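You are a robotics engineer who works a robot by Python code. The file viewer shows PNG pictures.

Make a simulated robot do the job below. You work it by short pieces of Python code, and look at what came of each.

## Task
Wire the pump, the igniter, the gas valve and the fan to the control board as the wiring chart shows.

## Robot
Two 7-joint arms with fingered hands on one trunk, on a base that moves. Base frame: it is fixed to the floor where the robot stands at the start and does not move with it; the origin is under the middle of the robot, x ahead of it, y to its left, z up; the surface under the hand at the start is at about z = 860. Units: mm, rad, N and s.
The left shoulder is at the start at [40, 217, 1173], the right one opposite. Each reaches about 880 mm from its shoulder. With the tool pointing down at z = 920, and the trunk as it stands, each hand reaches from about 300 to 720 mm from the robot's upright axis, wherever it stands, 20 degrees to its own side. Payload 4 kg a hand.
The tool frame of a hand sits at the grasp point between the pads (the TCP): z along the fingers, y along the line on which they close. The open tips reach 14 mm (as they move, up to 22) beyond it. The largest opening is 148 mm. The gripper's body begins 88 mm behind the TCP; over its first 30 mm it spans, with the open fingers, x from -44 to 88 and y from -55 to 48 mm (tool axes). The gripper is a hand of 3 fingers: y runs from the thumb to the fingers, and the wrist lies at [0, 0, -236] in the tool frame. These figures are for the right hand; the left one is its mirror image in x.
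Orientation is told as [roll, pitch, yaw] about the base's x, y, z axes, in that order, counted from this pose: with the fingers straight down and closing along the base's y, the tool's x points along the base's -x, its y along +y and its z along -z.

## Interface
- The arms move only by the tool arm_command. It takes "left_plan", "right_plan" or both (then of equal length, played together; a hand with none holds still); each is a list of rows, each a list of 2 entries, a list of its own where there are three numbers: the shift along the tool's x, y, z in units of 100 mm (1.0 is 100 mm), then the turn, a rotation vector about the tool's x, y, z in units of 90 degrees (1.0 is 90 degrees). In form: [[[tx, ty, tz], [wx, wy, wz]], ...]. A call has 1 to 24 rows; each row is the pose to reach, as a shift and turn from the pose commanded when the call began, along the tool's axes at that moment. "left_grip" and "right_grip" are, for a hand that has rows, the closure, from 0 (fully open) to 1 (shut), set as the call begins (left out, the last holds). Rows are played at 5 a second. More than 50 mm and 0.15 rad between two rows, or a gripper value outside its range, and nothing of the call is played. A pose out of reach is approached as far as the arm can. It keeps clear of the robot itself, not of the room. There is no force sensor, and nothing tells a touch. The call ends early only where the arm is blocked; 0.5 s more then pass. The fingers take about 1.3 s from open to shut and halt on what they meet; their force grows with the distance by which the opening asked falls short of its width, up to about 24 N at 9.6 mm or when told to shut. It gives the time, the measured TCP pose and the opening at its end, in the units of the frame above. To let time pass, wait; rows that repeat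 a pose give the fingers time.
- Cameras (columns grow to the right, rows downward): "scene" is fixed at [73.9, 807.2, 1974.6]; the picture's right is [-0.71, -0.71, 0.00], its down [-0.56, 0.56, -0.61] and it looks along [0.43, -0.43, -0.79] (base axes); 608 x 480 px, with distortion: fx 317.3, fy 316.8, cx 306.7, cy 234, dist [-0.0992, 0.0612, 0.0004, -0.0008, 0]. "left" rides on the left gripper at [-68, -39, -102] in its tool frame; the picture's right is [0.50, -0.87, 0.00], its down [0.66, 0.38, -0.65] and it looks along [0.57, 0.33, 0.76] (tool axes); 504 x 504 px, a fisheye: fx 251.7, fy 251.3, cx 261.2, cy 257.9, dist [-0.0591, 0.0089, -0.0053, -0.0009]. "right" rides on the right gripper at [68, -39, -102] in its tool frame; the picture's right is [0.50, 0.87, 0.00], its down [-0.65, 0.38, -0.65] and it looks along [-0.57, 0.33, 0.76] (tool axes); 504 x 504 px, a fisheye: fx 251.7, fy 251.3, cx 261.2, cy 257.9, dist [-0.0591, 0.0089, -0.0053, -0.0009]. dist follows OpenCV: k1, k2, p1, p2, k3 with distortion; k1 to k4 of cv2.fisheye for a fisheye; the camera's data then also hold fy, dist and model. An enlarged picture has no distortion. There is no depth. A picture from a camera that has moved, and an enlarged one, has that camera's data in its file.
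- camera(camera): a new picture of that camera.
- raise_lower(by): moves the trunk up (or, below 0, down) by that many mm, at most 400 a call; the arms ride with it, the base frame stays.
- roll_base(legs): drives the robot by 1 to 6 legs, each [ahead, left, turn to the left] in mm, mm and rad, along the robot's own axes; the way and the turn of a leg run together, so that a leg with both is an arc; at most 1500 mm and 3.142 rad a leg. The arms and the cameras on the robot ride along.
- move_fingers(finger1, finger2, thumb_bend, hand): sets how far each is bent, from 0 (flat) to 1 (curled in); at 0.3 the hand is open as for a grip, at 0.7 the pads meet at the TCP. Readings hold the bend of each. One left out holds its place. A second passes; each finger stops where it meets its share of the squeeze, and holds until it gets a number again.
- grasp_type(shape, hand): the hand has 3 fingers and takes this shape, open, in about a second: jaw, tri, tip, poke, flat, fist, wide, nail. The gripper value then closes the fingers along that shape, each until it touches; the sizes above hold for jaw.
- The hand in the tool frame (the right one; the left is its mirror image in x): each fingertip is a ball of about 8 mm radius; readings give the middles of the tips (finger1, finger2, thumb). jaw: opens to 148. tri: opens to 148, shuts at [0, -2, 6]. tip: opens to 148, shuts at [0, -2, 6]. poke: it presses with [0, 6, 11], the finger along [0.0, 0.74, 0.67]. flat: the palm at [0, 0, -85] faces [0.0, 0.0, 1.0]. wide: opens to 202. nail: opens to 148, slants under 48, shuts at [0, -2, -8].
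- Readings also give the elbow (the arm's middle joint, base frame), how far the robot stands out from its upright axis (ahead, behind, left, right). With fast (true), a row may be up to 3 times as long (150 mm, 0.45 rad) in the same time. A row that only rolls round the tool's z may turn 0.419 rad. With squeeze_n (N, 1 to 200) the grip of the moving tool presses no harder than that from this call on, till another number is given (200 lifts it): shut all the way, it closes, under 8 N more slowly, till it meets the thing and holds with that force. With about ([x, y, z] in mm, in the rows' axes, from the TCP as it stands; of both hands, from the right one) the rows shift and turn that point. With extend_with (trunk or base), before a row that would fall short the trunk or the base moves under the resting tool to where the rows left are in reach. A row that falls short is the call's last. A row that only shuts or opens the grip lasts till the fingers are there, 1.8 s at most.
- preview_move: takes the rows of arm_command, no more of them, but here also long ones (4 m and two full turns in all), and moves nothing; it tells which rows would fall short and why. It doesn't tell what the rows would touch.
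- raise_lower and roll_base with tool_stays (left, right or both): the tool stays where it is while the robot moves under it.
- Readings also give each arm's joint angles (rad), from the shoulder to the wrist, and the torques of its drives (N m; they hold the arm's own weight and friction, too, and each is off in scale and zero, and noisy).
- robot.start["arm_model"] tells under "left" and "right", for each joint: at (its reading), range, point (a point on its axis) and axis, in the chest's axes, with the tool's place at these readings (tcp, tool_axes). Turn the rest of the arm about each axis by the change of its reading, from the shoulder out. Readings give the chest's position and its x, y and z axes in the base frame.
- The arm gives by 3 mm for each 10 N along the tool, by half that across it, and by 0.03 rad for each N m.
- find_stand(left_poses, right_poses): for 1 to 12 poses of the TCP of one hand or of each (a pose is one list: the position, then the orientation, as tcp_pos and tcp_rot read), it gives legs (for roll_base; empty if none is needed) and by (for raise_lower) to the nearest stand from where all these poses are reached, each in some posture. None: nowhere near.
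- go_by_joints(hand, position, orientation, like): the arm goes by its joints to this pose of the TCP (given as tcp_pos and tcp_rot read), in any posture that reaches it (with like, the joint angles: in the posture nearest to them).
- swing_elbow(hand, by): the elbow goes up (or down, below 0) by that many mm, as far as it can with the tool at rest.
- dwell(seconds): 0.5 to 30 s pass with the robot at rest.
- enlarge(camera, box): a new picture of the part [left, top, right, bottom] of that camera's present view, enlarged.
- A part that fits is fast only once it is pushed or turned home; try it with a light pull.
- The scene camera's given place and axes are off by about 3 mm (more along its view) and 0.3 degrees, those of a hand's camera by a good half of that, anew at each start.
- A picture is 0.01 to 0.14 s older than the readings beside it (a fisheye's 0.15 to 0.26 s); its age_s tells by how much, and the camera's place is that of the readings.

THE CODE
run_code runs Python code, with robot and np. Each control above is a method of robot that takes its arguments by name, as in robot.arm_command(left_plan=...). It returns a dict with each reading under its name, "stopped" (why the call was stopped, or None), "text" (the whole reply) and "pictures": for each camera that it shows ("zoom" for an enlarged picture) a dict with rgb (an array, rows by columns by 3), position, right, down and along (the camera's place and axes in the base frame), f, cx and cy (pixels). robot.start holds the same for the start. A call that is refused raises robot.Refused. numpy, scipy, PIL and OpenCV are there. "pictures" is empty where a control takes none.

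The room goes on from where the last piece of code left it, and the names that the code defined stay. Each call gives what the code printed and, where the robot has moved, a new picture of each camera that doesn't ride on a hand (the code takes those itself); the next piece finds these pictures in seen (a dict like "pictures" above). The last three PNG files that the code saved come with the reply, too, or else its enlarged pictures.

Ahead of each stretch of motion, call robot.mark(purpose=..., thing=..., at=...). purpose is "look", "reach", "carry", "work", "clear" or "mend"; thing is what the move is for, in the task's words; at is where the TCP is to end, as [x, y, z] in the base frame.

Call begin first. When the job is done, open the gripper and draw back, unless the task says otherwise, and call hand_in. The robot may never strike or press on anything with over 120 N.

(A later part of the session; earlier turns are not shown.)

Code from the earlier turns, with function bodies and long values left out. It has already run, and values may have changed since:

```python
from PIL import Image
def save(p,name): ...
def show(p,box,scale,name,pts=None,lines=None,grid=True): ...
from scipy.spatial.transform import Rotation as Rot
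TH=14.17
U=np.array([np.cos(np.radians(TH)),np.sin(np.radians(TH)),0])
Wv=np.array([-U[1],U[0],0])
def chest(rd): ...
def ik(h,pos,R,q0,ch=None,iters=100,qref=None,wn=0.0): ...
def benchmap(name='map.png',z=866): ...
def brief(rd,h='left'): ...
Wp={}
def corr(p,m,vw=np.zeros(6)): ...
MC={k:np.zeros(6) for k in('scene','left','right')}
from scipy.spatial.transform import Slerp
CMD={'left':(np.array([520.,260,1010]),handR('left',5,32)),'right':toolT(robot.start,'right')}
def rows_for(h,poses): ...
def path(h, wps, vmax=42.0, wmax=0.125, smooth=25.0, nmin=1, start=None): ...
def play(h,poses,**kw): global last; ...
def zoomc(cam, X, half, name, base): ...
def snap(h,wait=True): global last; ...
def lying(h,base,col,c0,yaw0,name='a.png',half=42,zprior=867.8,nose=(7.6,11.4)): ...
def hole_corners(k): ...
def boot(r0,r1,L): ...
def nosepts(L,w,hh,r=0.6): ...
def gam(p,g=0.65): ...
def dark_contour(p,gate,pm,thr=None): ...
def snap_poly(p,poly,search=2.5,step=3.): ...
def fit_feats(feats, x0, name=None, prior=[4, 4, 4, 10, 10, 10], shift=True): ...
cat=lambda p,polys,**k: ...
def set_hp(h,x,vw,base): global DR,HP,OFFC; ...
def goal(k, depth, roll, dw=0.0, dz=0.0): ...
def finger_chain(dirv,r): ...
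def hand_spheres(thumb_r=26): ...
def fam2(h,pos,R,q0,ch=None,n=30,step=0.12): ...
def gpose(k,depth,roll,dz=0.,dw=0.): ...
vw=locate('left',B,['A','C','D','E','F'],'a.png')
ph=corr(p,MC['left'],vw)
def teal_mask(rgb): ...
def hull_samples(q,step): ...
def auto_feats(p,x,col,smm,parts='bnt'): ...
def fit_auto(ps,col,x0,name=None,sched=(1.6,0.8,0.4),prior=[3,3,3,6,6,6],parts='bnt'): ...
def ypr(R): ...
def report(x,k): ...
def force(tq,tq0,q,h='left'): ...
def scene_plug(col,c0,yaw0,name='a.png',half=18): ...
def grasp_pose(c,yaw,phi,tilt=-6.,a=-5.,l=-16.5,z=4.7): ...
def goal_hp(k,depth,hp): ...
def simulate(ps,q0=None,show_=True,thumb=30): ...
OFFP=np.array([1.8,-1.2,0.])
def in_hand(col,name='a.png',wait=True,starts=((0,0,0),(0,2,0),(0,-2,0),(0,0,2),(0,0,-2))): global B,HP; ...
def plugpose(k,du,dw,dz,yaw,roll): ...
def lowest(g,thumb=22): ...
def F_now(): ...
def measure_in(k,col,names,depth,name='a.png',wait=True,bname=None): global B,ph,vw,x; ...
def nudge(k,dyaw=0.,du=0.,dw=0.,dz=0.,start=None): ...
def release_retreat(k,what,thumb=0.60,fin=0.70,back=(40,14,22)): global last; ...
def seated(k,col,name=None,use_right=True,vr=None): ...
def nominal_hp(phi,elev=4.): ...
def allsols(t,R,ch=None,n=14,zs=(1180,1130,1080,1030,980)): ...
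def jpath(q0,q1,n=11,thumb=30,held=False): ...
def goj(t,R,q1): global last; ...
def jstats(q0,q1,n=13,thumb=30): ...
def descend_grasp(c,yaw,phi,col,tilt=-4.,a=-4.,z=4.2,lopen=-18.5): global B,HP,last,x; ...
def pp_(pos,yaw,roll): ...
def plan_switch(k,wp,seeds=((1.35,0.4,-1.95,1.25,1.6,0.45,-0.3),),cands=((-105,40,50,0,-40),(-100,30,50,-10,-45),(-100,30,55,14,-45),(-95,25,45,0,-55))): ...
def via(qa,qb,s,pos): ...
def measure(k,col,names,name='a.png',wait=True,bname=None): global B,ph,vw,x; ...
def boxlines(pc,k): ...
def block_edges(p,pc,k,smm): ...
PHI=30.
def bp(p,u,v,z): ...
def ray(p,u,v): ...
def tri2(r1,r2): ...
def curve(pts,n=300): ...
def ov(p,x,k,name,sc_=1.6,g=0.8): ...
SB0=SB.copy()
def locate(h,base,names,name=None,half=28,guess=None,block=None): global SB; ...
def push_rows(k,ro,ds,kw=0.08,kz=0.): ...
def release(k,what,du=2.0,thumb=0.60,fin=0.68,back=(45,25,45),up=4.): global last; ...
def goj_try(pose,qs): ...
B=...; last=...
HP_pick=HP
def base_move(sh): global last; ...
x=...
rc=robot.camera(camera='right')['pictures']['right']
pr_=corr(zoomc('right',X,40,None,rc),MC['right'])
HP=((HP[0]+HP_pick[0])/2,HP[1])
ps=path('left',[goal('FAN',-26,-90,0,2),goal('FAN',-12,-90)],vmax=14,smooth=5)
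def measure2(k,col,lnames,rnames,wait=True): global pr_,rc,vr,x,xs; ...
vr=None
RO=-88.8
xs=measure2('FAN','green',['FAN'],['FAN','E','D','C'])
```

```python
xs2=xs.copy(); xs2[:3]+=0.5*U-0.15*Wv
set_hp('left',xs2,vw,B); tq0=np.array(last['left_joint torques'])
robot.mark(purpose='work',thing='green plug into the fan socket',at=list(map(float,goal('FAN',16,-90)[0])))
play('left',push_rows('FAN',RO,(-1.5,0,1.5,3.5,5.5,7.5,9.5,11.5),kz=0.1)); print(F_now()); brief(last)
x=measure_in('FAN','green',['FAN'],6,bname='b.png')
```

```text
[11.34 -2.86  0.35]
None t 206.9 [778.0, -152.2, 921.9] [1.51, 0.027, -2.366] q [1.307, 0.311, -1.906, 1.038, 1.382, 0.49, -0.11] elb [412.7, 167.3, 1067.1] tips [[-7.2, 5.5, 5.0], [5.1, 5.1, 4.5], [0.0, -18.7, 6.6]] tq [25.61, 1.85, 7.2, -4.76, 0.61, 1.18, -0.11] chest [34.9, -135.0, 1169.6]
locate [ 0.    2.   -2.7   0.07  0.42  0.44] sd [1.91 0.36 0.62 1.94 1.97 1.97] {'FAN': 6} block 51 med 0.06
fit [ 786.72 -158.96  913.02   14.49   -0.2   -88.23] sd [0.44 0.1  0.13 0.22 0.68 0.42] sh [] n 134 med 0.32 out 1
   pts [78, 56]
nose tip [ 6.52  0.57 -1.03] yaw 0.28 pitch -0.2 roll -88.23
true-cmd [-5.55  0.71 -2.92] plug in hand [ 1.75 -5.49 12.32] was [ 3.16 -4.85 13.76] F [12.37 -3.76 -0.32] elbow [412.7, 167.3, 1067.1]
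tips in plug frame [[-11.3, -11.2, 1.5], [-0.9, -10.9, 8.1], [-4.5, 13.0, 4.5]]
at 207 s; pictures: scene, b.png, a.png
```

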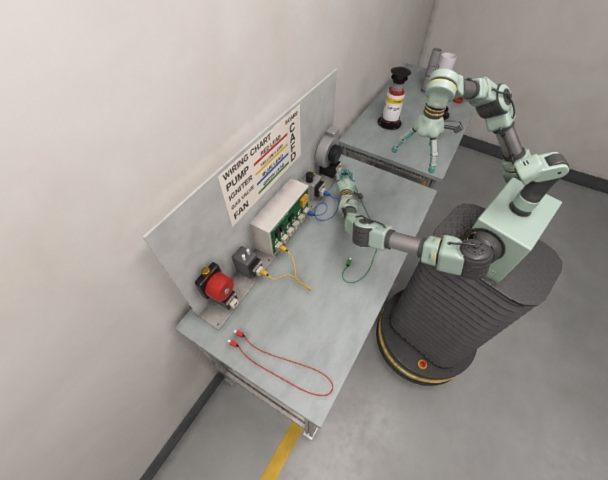

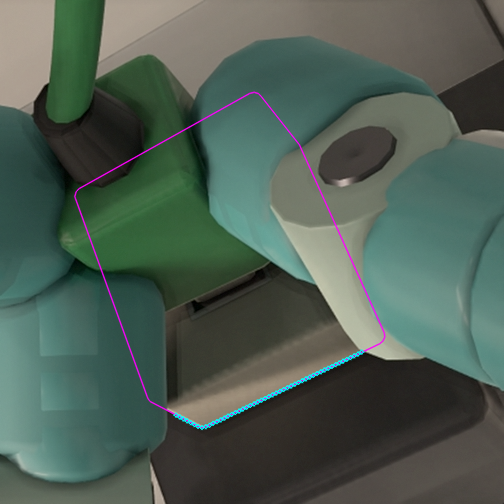

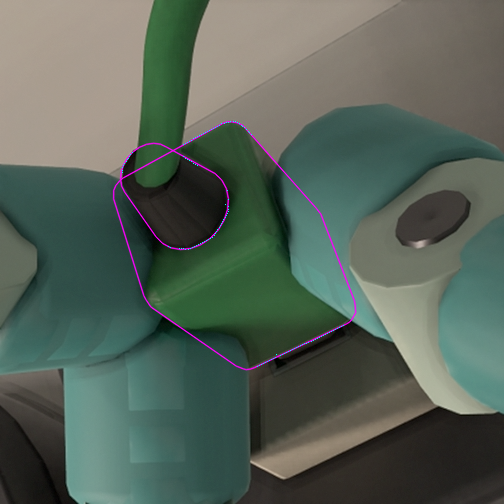

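```python
play('left',[nudge('FAN',0,d,0.17*d,0.12*d) for d in (1.7,3.3,4.7,5.8)]); print(F_now()); brief(last)
x=measure_in('FAN','green',['FAN'],9,bname='b.png'); brief(last)
```

```text
[13.95 -3.81 -1.12]
None t 208.6 [782.4, -151.3, 921.5] [1.509, 0.023, -2.37] q [1.316, 0.297, -1.932, 1.002, 1.342, 0.508, -0.049] elb [417.0, 161.4, 1071.5] tips [[-7.2, 5.5, 5.0], [5.6, 5.6, 3.9], [0.0, -18.7, 6.6]] tq [25.4, 2.87, 7.36, -4.86, 0.89, 0.75, -0.21] chest [35.1, -135.1, 1169.6]
locate [ 0.46  1.06 -1.3   0.13  0.2   0.17] sd [1.92 0.36 0.66 1.95 1.98 1.98] {'FAN': 0} block 44 med 0.02
fit [ 792.23 -157.79  913.24   14.13   -0.28  -87.8 ] sd [0.48 0.12 0.13 0.23 0.69 0.46] sh [] n 127 med 0.32 out 0
   pts [69, 58]
nose tip [12.15  0.2  -0.78] yaw -0.08 pitch -0.28 roll -87.8
true-cmd [-5.45 -0.31 -3.36] plug in hand [ 1.47 -5.49 12.36] was [ 3.16 -4.85 13.76] F [13.08 -3.22 -0.16] elbow [417.0, 161.4, 1071.5]
tips in plug frame [[-11.0, -11.2, 1.7], [-0.5, -11.3, 9.1], [-4.4, 13.0, 4.6]]
None t 209.1 [782.4, -151.3, 921.7] [1.507, 0.024, -2.37] q [1.316, 0.297, -1.93, 1.004, 1.346, 0.504, -0.052] elb [417.0, 161.4, 1071.5] tips [[-7.2, 5.5, 5.0], [5.6, 5.6, 3.9], [0.0, -18.7, 6.6]] tq [25.46, 2.81, 7.78, -4.85, 0.82, 0.95, -0.23] chest [35.0, -135.0, 1169.6]
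at 209 s; pictures: scene, b.png, a.png
```

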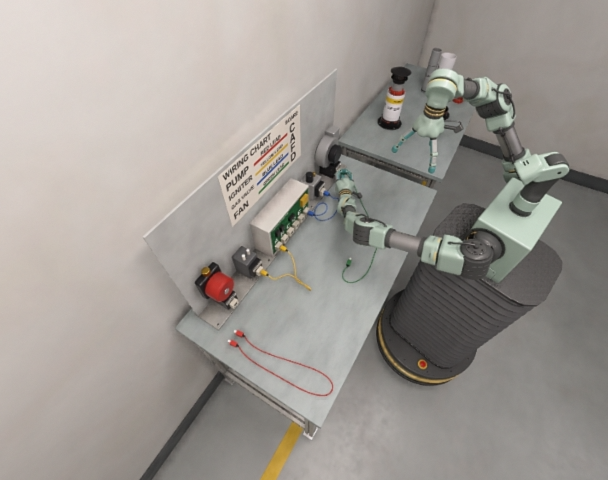

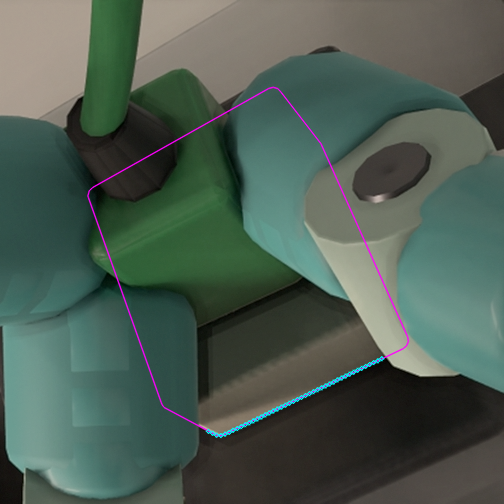

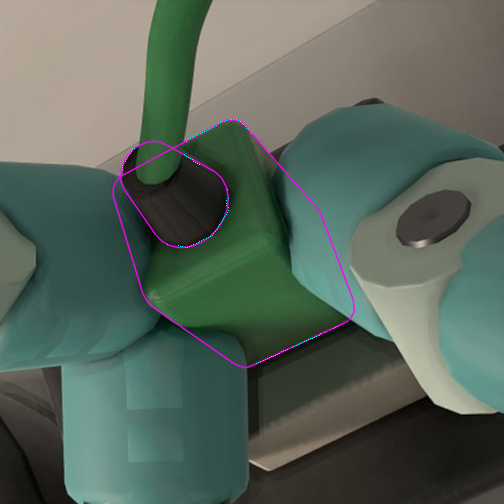

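```python
play('left',[nudge('FAN',0,1.2,0.1,0.1),nudge('FAN',0,2.2,0.2,0.2)]); print(F_now()); brief(last)
x=measure_in('FAN','green',['FAN'],10,name=None); brief(last)
robot.mark(purpose='work',thing='light pull on the green plug in the fan',at=list(map(float,nudge('FAN',0,-10.5,-0.8,-1.5)[0])))
play('left',[nudge('FAN',0,-3,-0.2,-0.4),nudge('FAN',0,-6,-0.5,-0.9),nudge('FAN',0,-8.8,-0.7,-1.3),nudge('FAN',0,-10.5,-0.8,-1.5)]); print(F_now())
x=measure_in('FAN','green',['FAN'],10,bname='b.png'); brief(last)
benchmap('c.png');
```

```text
[16.26 -3.22  1.03]
None t 209.8 [782.7, -151.3, 921.9] [1.509, 0.022, -2.369] q [1.319, 0.293, -1.939, 0.995, 1.332, 0.51, -0.031] elb [414.9, 161.3, 1071.5] tips [[-7.2, 5.5, 5.0], [5.6, 5.6, 3.9], [0.0, -18.7, 6.6]] tq [27.53, 3.56, 8.03, -6.95, 0.97, 1.21, -0.22] chest [34.3, -136.3, 1170.0]
locate [ 0.57  0.63 -1.84  0.05  0.3   0.1 ] sd [1.92 0.36 0.65 1.95 1.98 1.98] {'FAN': 0} block 44 med 0.01
fit [ 793.02 -157.95  913.62   14.2     0.3   -87.55] sd [0.47 0.11 0.12 0.24 0.67 0.45] sh [] n 127 med 0.31 out 1
   pts [72, 55]
nose tip [12.88 -0.12 -0.63] yaw -0.01 pitch 0.3 roll -87.55
true-cmd [-6.62 -0.89 -3.09] plug in hand [ 1.25 -5.56 12.2 ] was [ 3.16 -4.85 13.76] F [16.47 -3.16  0.78] elbow [414.9, 161.3, 1071.5]
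tips in plug frame [[-10.8, -11.2, 1.7], [-0.3, -11.4, 9.1], [-4.0, 13.0, 4.5]]
None t 210.3 [782.8, -151.2, 922.0] [1.506, 0.024, -2.372] q [1.321, 0.293, -1.941, 0.995, 1.332, 0.51, -0.03] elb [414.9, 161.3, 1071.5] tips [[-7.2, 5.5, 5.0], [5.6, 5.6, 3.9], [0.0, -18.7, 6.6]] tq [27.49, 3.93, 8.06, -6.68, 1.05, 1.13, -0.26] chest [34.3, -136.3, 1170.1]
[-0.29  0.91 -0.2 ]
locate [ 0.53  1.39 -1.48  0.09  0.24  0.22] sd [1.92 0.36 0.65 1.95 1.98 1.98] {'FAN': 0} block 45 med 0.06
fit [ 791.52 -157.7   913.21   14.09    0.35  -87.79] sd [0.49 0.11 0.12 0.23 0.67 0.44] sh [] n 129 med 0.31 out 0
   pts [74, 55]
nose tip [11.49  0.44 -1.06] yaw -0.12 pitch 0.35 roll -87.79
true-cmd [ 1.06  0.61 -2.01] plug in hand [ 2.27 -5.58 12.99] was [ 3.16 -4.85 13.76] F [-1.43  0.87  0.26] elbow [414.1, 167.0, 1064.7]
tips in plug frame [[-12.2, -11.1, 1.7], [-0.4, -11.7, 8.3], [-5.2, 13.0, 4.7]]
None t 211.9 [781.7, -151.4, 922.4] [1.512, 0.028, -2.36] q [1.304, 0.312, -1.89, 1.038, 1.388, 0.482, -0.124] elb [414.1, 167.0, 1064.7] tips [[-7.2, 5.5, 5.0], [6.3, 5.9, 5.4], [0.0, -18.7, 6.6]] tq [21.42, -0.46, 6.09, -0.21, -0.2, 0.87, -0.12] chest [37.6, -134.9, 1170.2]
at 212 s; pictures: scene, b.png, a.png, c.png
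```

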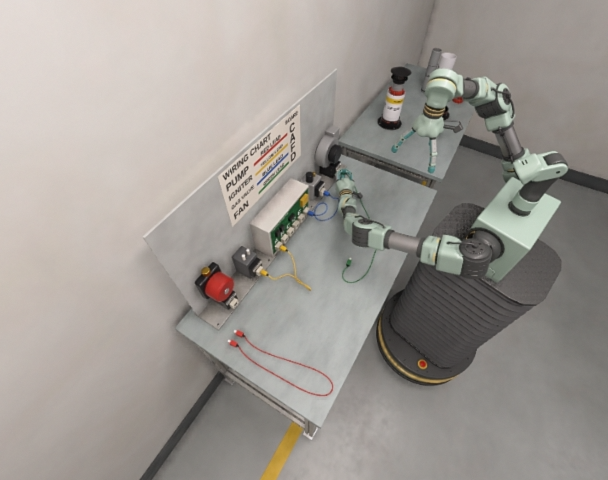

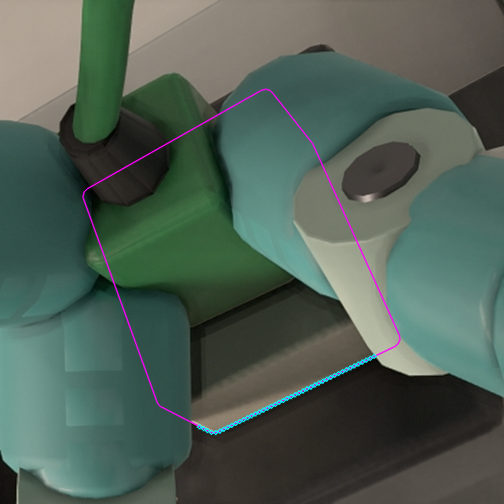

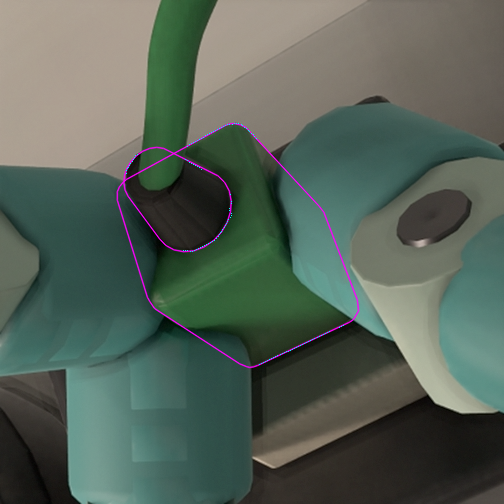

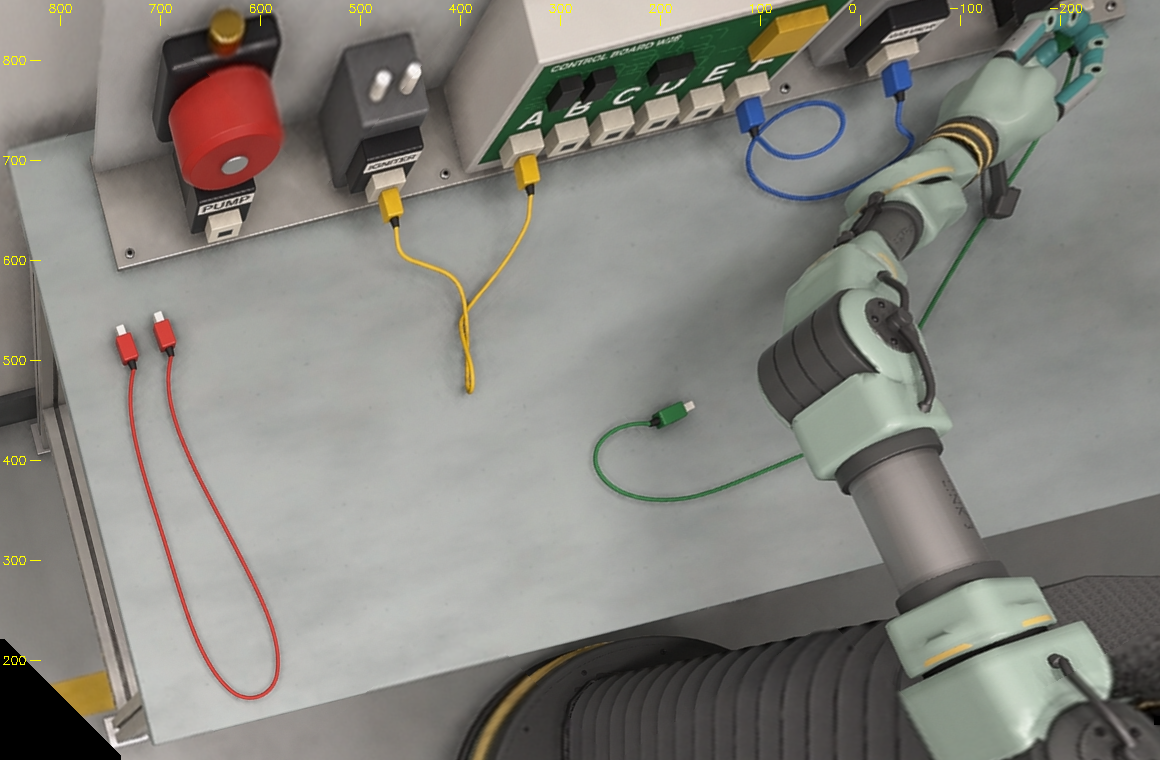

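```python
play('left',[nudge('FAN',0,-2.2,0,-0.2)]); print(F_now()); brief(last)
x=measure_in('FAN','green',['FAN'],10,name=None)
cg1,yg1=scene_plug('green',[447,190],-67,'c.png',half=16); print(cg1,yg1)
hp=nominal_hp(30); c0,Rc0=chest(last); print(c0)
for k,s in (('D',0),('D',140),('D',240),('PUMP',390),('PUMP',490),('C',390),('C',490)):
    print(k,'base shift',s-140); allsols(*goal_hp(k,0,hp),ch=(c0+s*Wv,Rc0),zs=(1150,1100,1050,1000))
```

```text
[-4.73  1.41 -0.16]
None t 212.5 [781.8, -152.0, 922.5] [1.512, 0.028, -2.358] q [1.3, 0.318, -1.88, 1.051, 1.403, 0.475, -0.147] elb [413.4, 161.0, 1064.0] tips [[-7.2, 5.5, 5.0], [6.3, 5.9, 5.4], [-0.2, -19.9, 7.1]] tq [20.03, -1.17, 5.77, 1.44, -0.34, 0.68, -0.11] chest [39.2, -135.1, 1169.0]
locate [ 0.73  2.4  -1.92  0.06  0.31  0.38] sd [1.93 0.36 0.64 1.95 1.98 1.98] {'FAN': 0} block 44 med 0.05
fit [ 791.69 -157.68  913.43   13.59    0.67  -88.34] sd [0.51 0.11 0.14 0.23 0.78 0.45] sh [] n 124 med 0.33 out 0
   pts [73, 51]
nose tip [11.66  0.22 -0.97] yaw -0.62 pitch 0.67 roll -88.34
true-cmd [ 2.89  0.64 -1.42] plug in hand [ 2.67 -5.76 13.32] was [ 3.16 -4.85 13.76] F [-6.62  2.79  0.56] elbow [410.5, 170.2, 1067.0]
tips in plug frame [[-12.8, -11.3, 1.5], [-1.1, -12.0, 8.2], [-5.6, 14.0, 4.3]]
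fit [440.41 197.43 867.68 -64.31   0.     0.  ] sd [0.06 0.06 0.35] n 138 inl 89 med 0.53
[440.41 197.43 867.68] -64.3118746478135
[  39.2 -135.1 1169. ]
D base shift -140
     [ 1.52  0.9  -2.55  1.04 -1.66 -1.33 -2.16] [ 315.  355. 1133.]
     [ 1.34  1.   -2.09  1.04 -2.07 -1.14 -2.1 ] [ 286.  373. 1104.]
     [ 0.92  1.02 -1.26  1.04 -2.75 -0.99 -1.81] [ 252.  376. 1047.]
    --
     [ 1.52  0.9  -2.55  1.04  0.74  1.33  0.23] [ 315.  355. 1133.]
     [ 1.3   1.01 -2.01  1.04  0.4   1.11  0.46] [ 282.  374. 1099.]
     [ 0.94  1.03 -1.31  1.04 -0.1   0.99  0.78] [ 253.  377. 1050.]
     [ 0.65  0.92 -0.65  1.04 -0.71  1.03  1.1 ] [239. 358. 996.]
    --
     [ 0.61  0.87 -0.5   1.04  2.84 -1.08 -1.4 ] [238. 350. 982.]
    --
D base shift 0
     [ 1.58  0.72 -2.55  1.27 -1.44 -1.08 -2.54] [ 327.  444. 1148.]
     [ 1.33  0.87 -1.98  1.27 -1.99 -0.75 -2.48] [ 288.  476. 1097.]
     [ 1.08  0.9  -1.52  1.27 -2.51 -0.59 -2.23] [ 264.  482. 1052.]
    --
     [ 1.58  0.72 -2.55  1.27  1.11  1.08  0.02] [ 327.  444. 1148.]
     [ 1.36  0.86 -2.04  1.27  0.81  0.78  0.24] [ 292.  474. 1102.]
     [ 1.04  0.9  -1.45  1.27  0.25  0.57  0.67] [ 260.  482. 1046.]
     [ 0.79  0.83 -0.97  1.27 -0.43  0.56  1.15] [241. 469. 996.]
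    --
     [ 0.74  0.81 -0.85  1.27  2.84 -0.58 -1.58] [237. 463. 984.]
    --
D base shift 100
     [ 1.59  0.53 -2.55  1.3  -1.21 -1.02 -2.72] [ 341.  482. 1150.]
     [ 1.39  0.68 -2.08  1.3  -1.63 -0.69 -2.79] [ 311.  520. 1101.]
     [ 1.16  0.73 -1.63  1.3  -2.16 -0.44 -2.62] [ 285.  533. 1051.]
     [ 0.98  0.71 -1.28  1.3  -2.84 -0.33 -2.17] [ 266.  529. 1011.]
    --
     [ 1.59  0.53 -2.55  1.3   1.39  1.02 -0.13] [ 341.  482. 1150.]
     [ 1.41  0.67 -2.11  1.3   1.18  0.71 -0.01] [ 313.  518. 1105.]
     [ 1.16  0.73 -1.63  1.3   0.76  0.44  0.29] [ 285.  533. 1052.]
     [ 0.93  0.7  -1.2   1.3  -0.07  0.32  0.97] [ 262.  526. 1001.]
    --
     [ 0.85  0.67 -1.03  1.3   2.84 -0.34 -1.69] [255. 519. 982.]
    --
PUMP base shift 250
     [ 1.32  1.01 -2.1   0.92 -2.05 -1.28 -1.98] [ 186.  753. 1100.]
     [ 0.92  1.03 -1.25  0.92 -2.73 -1.14 -1.74] [ 154.  756. 1048.]
    --
     [ 1.31  1.01 -2.08  0.92  0.37  1.27  0.45] [ 185.  753. 1099.]
     [ 0.97  1.04 -1.35  0.92 -0.13  1.15  0.74] [ 157.  757. 1055.]
     [ 0.68  0.94 -0.67  0.92 -0.72  1.18  1.02] [ 144.  741. 1005.]
    --
     [ 0.61  0.87 -0.41  0.92  2.84 -1.24 -1.35] [144. 728. 984.]
    --
PUMP base shift 350
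     [ 1.56  0.84 -2.55  1.18 -1.59 -1.19 -2.35] [ 212.  814. 1142.]
     [ 1.35  0.96 -2.05  1.18 -2.06 -0.95 -2.27] [ 179.  838. 1104.]
     [ 1.    0.99 -1.41  1.18 -2.66 -0.79 -2.  ] [ 148.  843. 1052.]
    --
     [ 1.56  0.84 -2.55  1.18  0.9   1.19  0.15] [ 212.  814. 1142.]
     [ 1.32  0.96 -2.    1.18  0.55  0.93  0.4 ] [ 176.  839. 1100.]
     [ 0.97  0.98 -1.35  1.18  0.02  0.78  0.77] [ 146.  843. 1047.]
     [ 0.74  0.92 -0.87  1.18 -0.48  0.79  1.09] [ 131.  830. 1004.]
    --
     [ 0.65  0.86 -0.67  1.18  2.84 -0.83 -1.48] [127. 819. 983.]
    --
C base shift 250
     [ 1.2   0.5  -1.68  1.2  -1.8  -0.37 -2.98] [ 291.  606. 1046.]
     [ 1.02  0.49 -1.3   1.2  -2.71 -0.18 -2.41] [ 270.  603. 1000.]
    --
     [ 1.39  0.45 -2.07  1.2   1.43  0.63 -0.17] [ 312.  592. 1093.]
     [ 1.21  0.5  -1.68  1.2   1.16  0.37 -0.03] [ 291.  606. 1046.]
     [ 1.02  0.49 -1.3   1.2   0.32  0.18  0.66] [270. 603. 999.]
    --
     [ 1.57  0.29 -2.55  1.2  -0.99 -0.97 -2.82] [ 335.  547. 1144.]
     [ 1.41  0.44 -2.12  1.2  -1.34 -0.66 -2.98] [ 315.  589. 1099.]
    --
     [ 0.94  0.46 -1.13  1.2   2.84 -0.18 -1.79] [261. 596. 980.]
    --
C base shift 350
     [ 1.07  0.23 -1.32  0.97 -2.57 -0.16 -2.58] [ 276.  610. 1000.]
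    --
     [ 1.42  0.16 -2.22  0.97  1.63  0.67 -0.17] [ 313.  589. 1096.]
     [ 1.26  0.23 -1.8   0.97  1.36  0.41 -0.13] [ 298.  611. 1052.]
     [ 1.07  0.23 -1.33  0.97  0.53  0.16  0.45] [ 276.  610. 1001.]
    --
     [ 1.44  0.15 -2.28  0.97 -1.12 -0.71 -2.94] [ 314.  585. 1101.]
    --
     [ 1.    0.21 -1.14  0.97  2.84 -0.15 -1.86] [266. 603. 982.]
    --
at 213 s; pictures: scene, c.png
```

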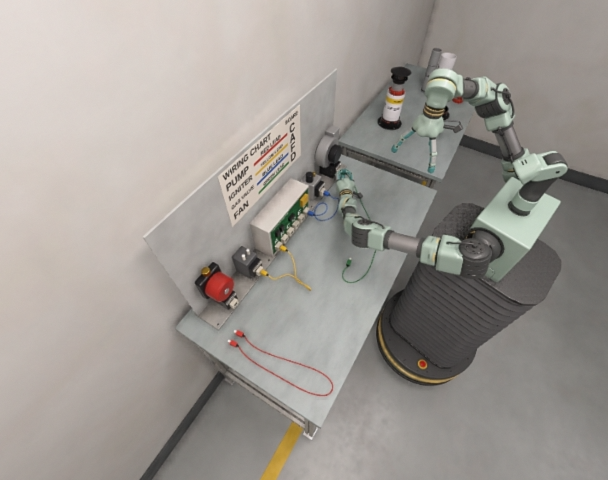

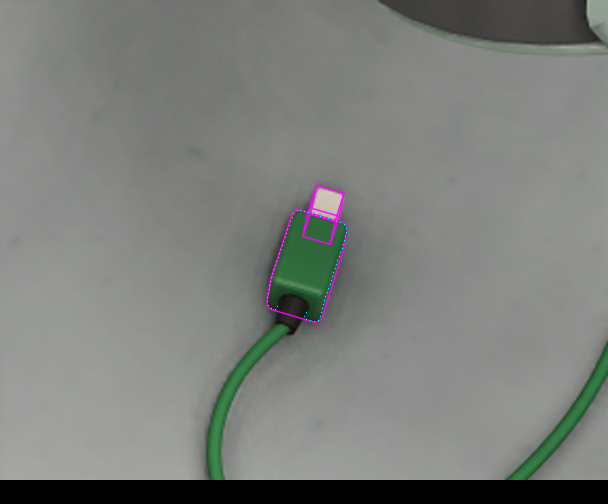

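```python
hov=grasp_pose(cg1+OFFP,yg1,PHI,-4); hov=(hov[0]+[0,0,44],hov[1])
qs=[ik('left',*hov,np.array(qa))[0] for qa in ([1.4,1.15,-1.6,2.2,1.54,-1.3,-0.8],[1.2,1.14,-1.35,2.2,1.6,-1.4,-0.8],[1.6,1.12,-1.85,2.2,1.48,-1.2,-0.8])]; print(qs)
play('left',release('FAN','green plug in the fan',du=2.8,back=(42,30,62))); brief(last)
save(robot.camera(camera='left')['pictures']['left'],'b.png')
q0=np.array(last['left_joint angles']); print([jstats(q0,q) for q in qs]); jpath(q0,qs[0])
```

```text
[array([ 1.39,  1.51, -1.54,  2.16,  1.99, -1.12, -1.83]), array([ 1.13,  1.51, -1.27,  2.16,  1.99, -1.15, -1.82]), array([ 1.65,  1.51, -1.81,  2.16,  1.99, -1.1 , -1.84])]
released [[-10.4, 8.2, 4.9], [9.4, 8.1, 5.0], [0.1, -23.9, 8.1]] [-0.67  0.71 -0.59]
None t 216.6 [719.7, -129.7, 985.7] [1.51, 0.028, -2.36] q [1.426, 0.536, -1.885, 1.534, 2.007, 0.482, -0.775] elb [398.2, 241.4, 1110.7] tips [[-10.4, 5.5, 6.0], [10.2, 5.7, 5.9], [0.1, -26.3, 5.4]] tq [19.71, -0.1, 7.53, 0.1, -0.36, 0.51, -0.02] chest [36.8, -134.0, 1168.6]
[(14, 902, -52, 447, 1112), (17, 899, -52, 447, 1103), (19, 902, -52, 448, 1112)]
  0.0 [ 718. -129.  989.] axis [ 0.71 -0.71 -0.06] dev 0 low 928.0 front -52.0 elb [ 397.  243. 1112.] R 189
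  0.1 [ 700. -102.  980.] axis [ 0.66 -0.74 -0.14] dev 6 low 920.0 front -63.0 elb [ 380.  274. 1115.] R 203
  0.2 [678. -73. 971.] axis [ 0.62 -0.76 -0.22] dev 11 low 913.0 front -78.0 elb [ 360.  303. 1118.] R 216
  0.3 [653. -44. 963.] axis [ 0.57 -0.76 -0.3 ] dev 13 low 908.0 front -94.0 elb [ 338.  330. 1121.] R 226
  0.4 [626. -13. 955.] axis [ 0.52 -0.76 -0.38] dev 14 low 907.0 front -110.0 elb [ 313.  355. 1126.] R 234
  0.5 [596.  19. 948.] axis [ 0.48 -0.75 -0.47] dev 14 low 908.0 front -127.0 elb [ 285.  377. 1130.] R 240
  0.6 [565.  53. 941.] axis [ 0.43 -0.72 -0.55] dev 14 low 913.0 front -142.0 elb [ 256.  397. 1136.] R 243
  0.7 [532.  87. 934.] axis [ 0.39 -0.67 -0.64] dev 12 low 911.0 front -159.0 elb [ 225.  413. 1141.] R 244
  0.8 [497. 123. 929.] axis [ 0.35 -0.6  -0.72] dev 10 low 909.0 front -178.0 elb [ 192.  427. 1148.] R 244
  0.9 [462. 161. 924.] axis [ 0.31 -0.52 -0.79] dev 6 low 905.0 front -199.0 elb [ 159.  437. 1154.] R 244
  1.0 [425. 199. 922.] axis [ 0.27 -0.42 -0.86] dev 0 low 902.0 front -223.0 elb [ 124.  443. 1161.] R 244
at 217 s; pictures: scene, b.png
```

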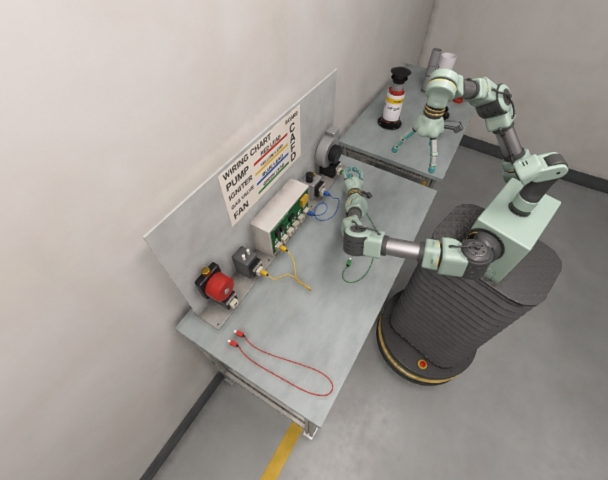

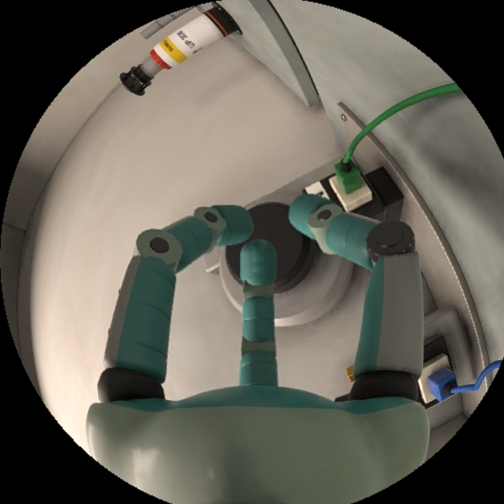

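```python
allsols(*hov,zs=(1200,1150,1100))
HP=(np.array([2.2,-5.5,12.3]),nominal_hp(30)[1]); OFFC=np.array([1.8,-0.8,1.6]); DR=np.eye(3)
gD=plugpose('D',-70,0,30,TH,-86)
qD=ik('left',*gD,np.array([1.3,1.01,-2.01,1.2,0.4,1.0,0.46]))[0]; print('qD',qD)
lift=pp_((470,190,950),-55,-8)
ql=ik('left',*lift,qs[0])[0]; print('ql',ql); jpath(ql,qD)
print('cartesian from lift (q6<0)'); simulate(path('left',[gD],start=lift),ql)
print('cartesian here->hover'); 
sl=Slerp([0,1],Rot.from_matrix([CMD['left'][1],hov[1]])); simulate(path('left',[hov]));
```

```text
[ 2.32  1.46 -2.55  2.16  1.99 -0.99 -1.88] [ 133.  442. 1191.]
     [ 0.97  1.5  -1.09  2.16  1.99 -1.17 -1.8 ] [ 126.  443. 1151.]
     [ 0.24  1.35 -0.23  2.16  2.01 -1.43 -1.7 ] [ 122.  436. 1094.]
    --
    --
     [ 2.32  1.46 -2.55  2.16 -1.68  0.99  0.73] [ 133.  442. 1191.]
     [ 1.01  1.5  -1.14  2.16 -1.79  1.17  0.7 ] [ 126.  443. 1152.]
     [ 0.27  1.38 -0.28  2.16 -1.93  1.4   0.64] [ 122.  438. 1102.]
    --
qD [ 1.43  1.19 -2.02  1.4   0.41  0.83  0.49]
ql [ 1.48  1.41 -1.48  2.03  2.17 -1.3  -1.59]
  0.0 [461. 194. 960.] axis [ 0.24 -0.44 -0.86] dev 0 low 941.0 front -190.0 elb [ 162.  436. 1164.] R 244
  0.1 [510. 207. 952.] axis [ 0.39 -0.42 -0.82] dev 8 low 933.0 front -155.0 elb [ 170.  434. 1161.] R 244
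  0.2 [554. 224. 948.] axis [ 0.53 -0.38 -0.76] dev 15 low 927.0 front -117.0 elb [ 177.  432. 1158.] R 244
  0.3 [592. 241. 948.] axis [ 0.65 -0.35 -0.67] dev 24 low 925.0 front -80.0 elb [ 185.  430. 1155.] R 244
  0.4 [623. 256. 952.] axis [ 0.75 -0.32 -0.57] dev 32 low 925.0 front -50.0 elb [ 192.  427. 1152.] R 244
  0.5 [647. 265. 958.] axis [ 0.82 -0.32 -0.47] dev 45 low 917.0 front -27.0 elb [ 199.  425. 1149.] R 244
  0.6 [661. 267. 964.] axis [ 0.86 -0.35 -0.36] dev 56 low 910.0 front -13.0 elb [ 205.  422. 1146.] R 244
  0.7 [666. 263. 968.] axis [ 0.87 -0.41 -0.26] dev 57 low 905.0 front -9.0 elb [ 212.  419. 1143.] R 244
  0.8 [662. 253. 968.] axis [ 0.85 -0.5  -0.19] dev 48 low 902.0 front -16.0 elb [ 218.  416. 1140.] R 244
  0.9 [649. 239. 963.] axis [ 0.79 -0.6  -0.14] dev 28 low 900.0 front -32.0 elb [ 225.  413. 1137.] R 244
  1.0 [628. 224. 953.] axis [ 0.7  -0.71 -0.12] dev 0 low 894.0 front -52.0 elb [ 231.  410. 1134.] R 244
cartesian from lift (q6<0)
[466. 195. 960.] [ 1.47  1.41 -1.48  2.    2.2  -1.28 -1.6 ] 0.0 elb [ 163.  436. 1163.] low 941.0 front -186.0
[475. 196. 959.] [ 1.45  1.4  -1.49  1.94  2.26 -1.24 -1.63] 0.0 elb [ 165.  436. 1161.] low 939.0 front -177.0
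[487. 198. 959.] [ 1.42  1.39 -1.49  1.87  2.34 -1.19 -1.66] 0.0 elb [ 167.  435. 1158.] low 936.0 front -168.0
[498. 201. 958.] [ 1.4   1.38 -1.49  1.8   2.42 -1.14 -1.69] 0.0 elb [ 170.  434. 1155.] low 933.0 front -159.0
[510. 203. 958.] [ 1.37  1.37 -1.49  1.74  2.52 -1.1  -1.72] 0.0 elb [ 173.  433. 1151.] low 930.0 front -151.0
[522. 205. 957.] [ 1.33  1.36 -1.49  1.68  2.61 -1.07 -1.75] 0.0 elb [ 177.  431. 1147.] low 928.0 front -143.0
[533. 207. 957.] [ 1.3   1.35 -1.49  1.62  2.71 -1.04 -1.78] 0.0 elb [ 181.  430. 1142.] low 925.0 front -136.0
[545. 209. 956.] [ 1.26  1.33 -1.48  1.57  2.81 -1.   -1.8 ] 0.0 elb [ 185.  428. 1137.] low 923.0 front -129.0
[556. 211. 956.] [ 1.08  1.31 -1.29  1.53  2.84 -1.   -1.76] 0.0 elb [ 186.  426. 1119.] low 919.0 front -123.0
[568. 213. 955.] [ 0.89  1.27 -1.06  1.49  2.84 -1.   -1.69] 0.0 elb [ 185.  422. 1098.] low 912.0 front -114.0
[579. 215. 955.] [ 0.76  1.23 -0.9   1.46  2.84 -0.99 -1.63] 0.0 elb [ 185.  418. 1078.] low 907.0 front -102.0
[591. 217. 954.] [ 0.67  1.19 -0.79  1.44  2.84 -0.96 -1.57] 0.0 elb [ 186.  412. 1061.] low 903.0 front -90.0
[602. 219. 954.] [ 0.6   1.15 -0.7   1.42  2.84 -0.92 -1.52] 0.0 elb [ 186.  407. 1046.] low 900.0 front -78.0
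[614. 222. 953.] [ 0.55  1.12 -0.64  1.41  2.84 -0.87 -1.47] 0.0 elb [ 186.  401. 1032.] low 898.0 front -66.0
[623. 223. 953.] [ 0.52  1.09 -0.6   1.4   2.84 -0.82 -1.44] 0.0 elb [ 187.  396. 1022.] low 895.0 front -57.0
[628. 224. 953.] [ 0.51  1.07 -0.58  1.4   2.84 -0.79 -1.42] 0.0 elb [ 187.  394. 1017.] low 894.0 front -52.0
cartesian here->hover
[ 715. -121.  984.] [ 1.41  0.56 -1.86  1.53  1.92  0.43 -0.72] 0.0 elb [ 392.  251. 1108.] low 923.0 front -53.0
[ 700. -105.  981.] [ 1.41  0.62 -1.85  1.57  1.81  0.35 -0.67] 0.0 elb [ 381.  271. 1110.] low 920.0 front -63.0
[682. -85. 977.] [ 1.4   0.7  -1.82  1.61  1.59  0.24 -0.52] 0.0 elb [ 366.  294. 1111.] low 916.0 front -75.0
[664. -65. 973.] [ 1.46  0.76 -1.89  1.65  1.25  0.22 -0.25] 0.0 elb [ 355.  311. 1128.] low 913.0 front -88.0
[646. -45. 969.] [ 1.59  0.79 -2.07  1.69  1.06  0.29 -0.14] 0.0 elb [ 349.  322. 1159.] low 911.0 front -101.0
[628. -25. 965.] [ 1.7   0.81 -2.22  1.72  0.91  0.35 -0.08] 0.0 elb [ 342.  329. 1185.] low 911.0 front -113.0
[610.  -6. 962.] [ 1.8   0.83 -2.36  1.75  0.78  0.39 -0.06] 0.0 elb [ 334.  336. 1208.] low 912.0 front -124.0
[592.  14. 958.] [ 1.9   0.84 -2.48  1.78  0.66  0.42 -0.05] 0.0 elb [ 324.  341. 1229.] low 914.0 front -131.0
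[574.  34. 954.] [ 1.97  0.87 -2.55  1.81  0.48  0.42  0.02] 0.1 elb [ 311.  350. 1241.] low 916.0 front -138.0
[556.  54. 950.] [ 2.    0.94 -2.55  1.84  0.14  0.4   0.23] 0.1 elb [ 293.  365. 1243.] low 920.0 front -146.0
[539.  74. 946.] [ 2.04  1.   -2.55  1.88 -0.2   0.42  0.44] 0.1 elb [ 274.  379. 1243.] low 918.0 front -154.0
[521.  94. 942.] [ 2.08  1.06 -2.55  1.92 -0.53  0.46  0.61] 0.1 elb [ 253.  392. 1241.] low 916.0 front -163.0
[503. 114. 938.] [ 2.12  1.13 -2.55  1.96 -0.82  0.52  0.73] 0.1 elb [ 233.  404. 1238.] low 915.0 front -173.0
[485. 134. 934.] [ 2.17  1.2  -2.55  2.   -1.07  0.61  0.8 ] 0.1 elb [ 211.  415. 1232.] low 913.0 front -183.0
[467. 154. 930.] [ 2.21  1.27 -2.55  2.05 -1.28  0.71  0.82] 0.1 elb [ 188.  425. 1224.] low 911.0 front -194.0
[449. 174. 926.] [ 2.26  1.35 -2.55  2.1  -1.47  0.83  0.8 ] 0.1 elb [ 164.  433. 1211.] low 907.0 front -206.0
[434. 190. 923.] [ 2.3   1.42 -2.55  2.14 -1.61  0.93  0.76] 0.1 elb [ 143.  439. 1198.] low 903.0 front -216.0
[427. 198. 922.] [ 2.32  1.46 -2.55  2.16 -1.68  0.99  0.73] 0.1 elb [ 133.  442. 1191.] low 902.0 front -222.0
at 217 s; pictures: none, as the robot has not moved
```

```python
mid=((CMD['left'][0]+hov[0])/2+[-10,-8,12],sl(0.5).as_matrix())
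ps=path('left',[mid,hov],smooth=40); print(len(ps))
r=robot.preview_move(left_plan=rows_for('left',ps)); print(r['text']); print([k for k in r])
```

```text
18
every row is in reach
left fingertips at the last pose, as now bent (base frame): [[420.0, 200.0, 911.0], [427.0, 185.0, 921.0], [453.0, 207.0, 918.0]]
['stopped', 'text', 'every row is in reach', 'left fingertips at the last pose, as now bent (base frame)', 'pictures']
at 217 s; pictures: scene
```

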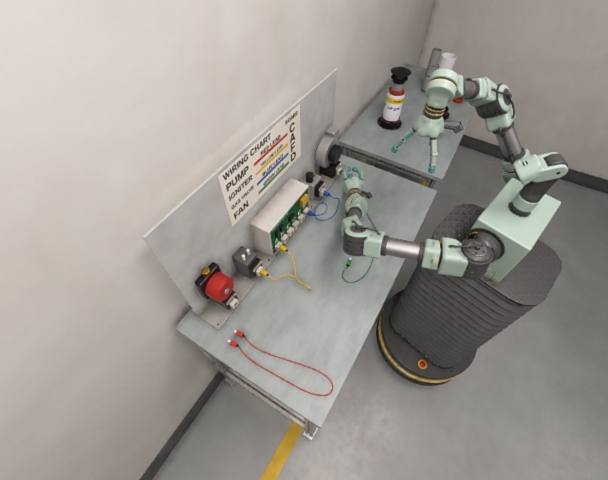

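```python
robot.mark(purpose='reach',thing='second plug of the green lead',at=list(map(float,grasp_pose(cg1+OFFP,yg1,PHI,-4)[0])))
ok=play('left',ps); brief(last)
if ok:
    last=robot.move_fingers(finger1=0.705,finger2=0.705,thumb_bend=0.56,hand='left'); brief(last)
    B=snap('left',False); c,yaw=lying('left',B,'green',cg1+OFFP,yg1,nose=(8,12)); print(c,yaw,'offset',c-cg1)
    rc=robot.camera(camera='right')['pictures']['right']; vr=locate('right',rc,['B','C','D','E'],half=20,guess=vr)
    Image.fromarray(seated('FAN','green',vr=vr)).save('c.png'); save(rc,'b.png')
```

```text
None t 220.7 [426.1, 196.7, 923.2] [-0.077, 0.527, 1.986] q [2.255, 1.475, -2.463, 2.173, -1.7, 1.011, 0.747] elb [131.3, 440.9, 1188.2] tips [[-10.4, 5.5, 6.0], [10.2, 5.7, 5.9], [0.1, -26.3, 5.4]] tq [8.19, -9.42, 6.7, 0.08, -0.06, -0.24, -0.18] chest [35.7, -133.7, 1170.4]
None t 222.3 [426.6, 196.7, 922.8] [-0.077, 0.526, 1.986] q [2.253, 1.471, -2.464, 2.171, -1.698, 1.009, 0.745] elb [131.3, 440.9, 1188.2] tips [[-6.9, 3.2, 6.2], [7.9, 3.7, 6.1], [0.5, -33.6, 5.0]] tq [7.29, -10.17, 6.46, -0.51, 0.1, -0.43, -0.16] chest [35.8, -133.8, 1170.4]
fit [442.05 195.85 865.8  -65.5    0.     0.  ] sd [0.04 0.14 0.13 0.14] n 285 inl 190 med 0.29
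[441.79 196.87 866.8 ] -65.50474277811364 offset [ 1.38 -0.56 -0.88]
locate [-1.68  0.14 -1.83  1.7  -0.42  1.46] sd [1.13 0.85 1.02 1.32 1.65 1.17] {'B': 48, 'C': 48, 'D': 48, 'E': 48} block 0 med 0.35
FAN depth,yaw,pitch,w,z [ 9.85 -1.34  0.41  0.15 -0.  ] sd [0.09 0.36 0.58 0.1  0.15]
at 222 s; pictures: scene, a.png, c.png, b.png
```

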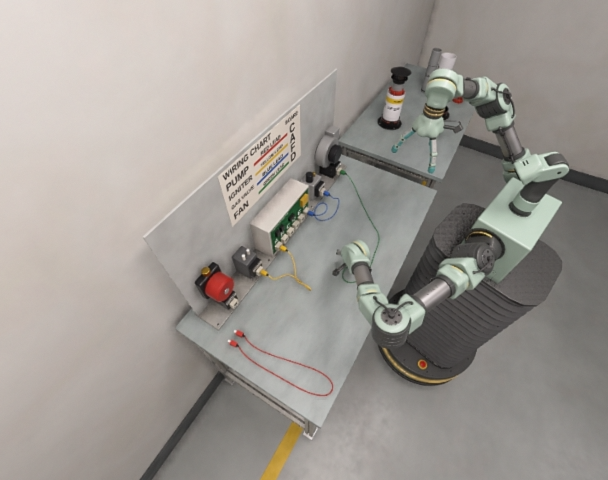

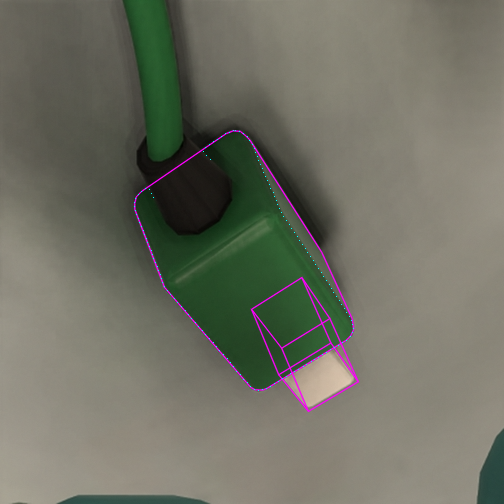

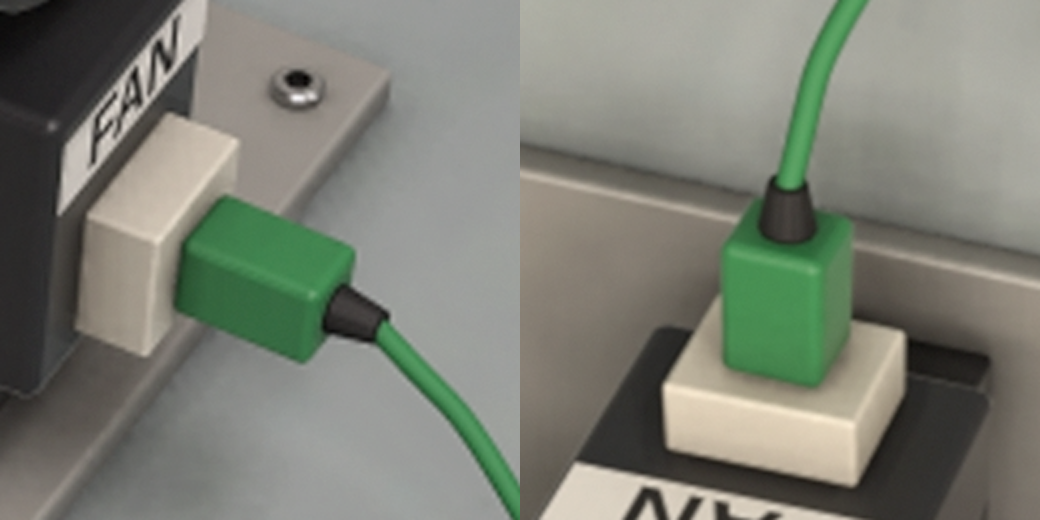

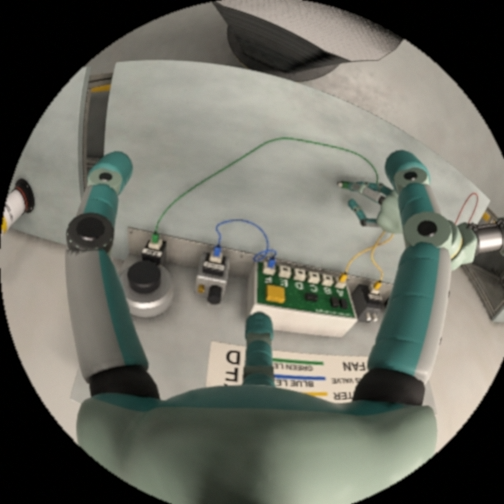

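```python
sc=robot.camera(camera='scene')['pictures']['scene']
X=np.array([560,410,890.])
pS=corr(zoomc('scene',X,36,None,sc),MC['scene']); pR=corr(zoomc('right',X,42,None,rc),MC['right'],vr)
show(pS,(0,0,608,480),1.5,'a.png'); show(pR,(0,0,504,504),1.5,'b.png')
Image.fromarray(np.vstack([seated('A','yellow',vr=vr),seated('IGN','yellow',vr=vr)])).save('c.png')
```

```text
A depth,yaw,pitch,w,z [ 9.48 -0.72 -3.26 -0.02 -0.18] sd [0.07 0.34 0.52 0.09 0.13]
IGN depth,yaw,pitch,w,z [10.    0.48  0.32 -0.08  0.19] sd [0.07 0.31 0.5  0.08 0.13]
at 222 s; pictures: a.png, b.png, c.png
```

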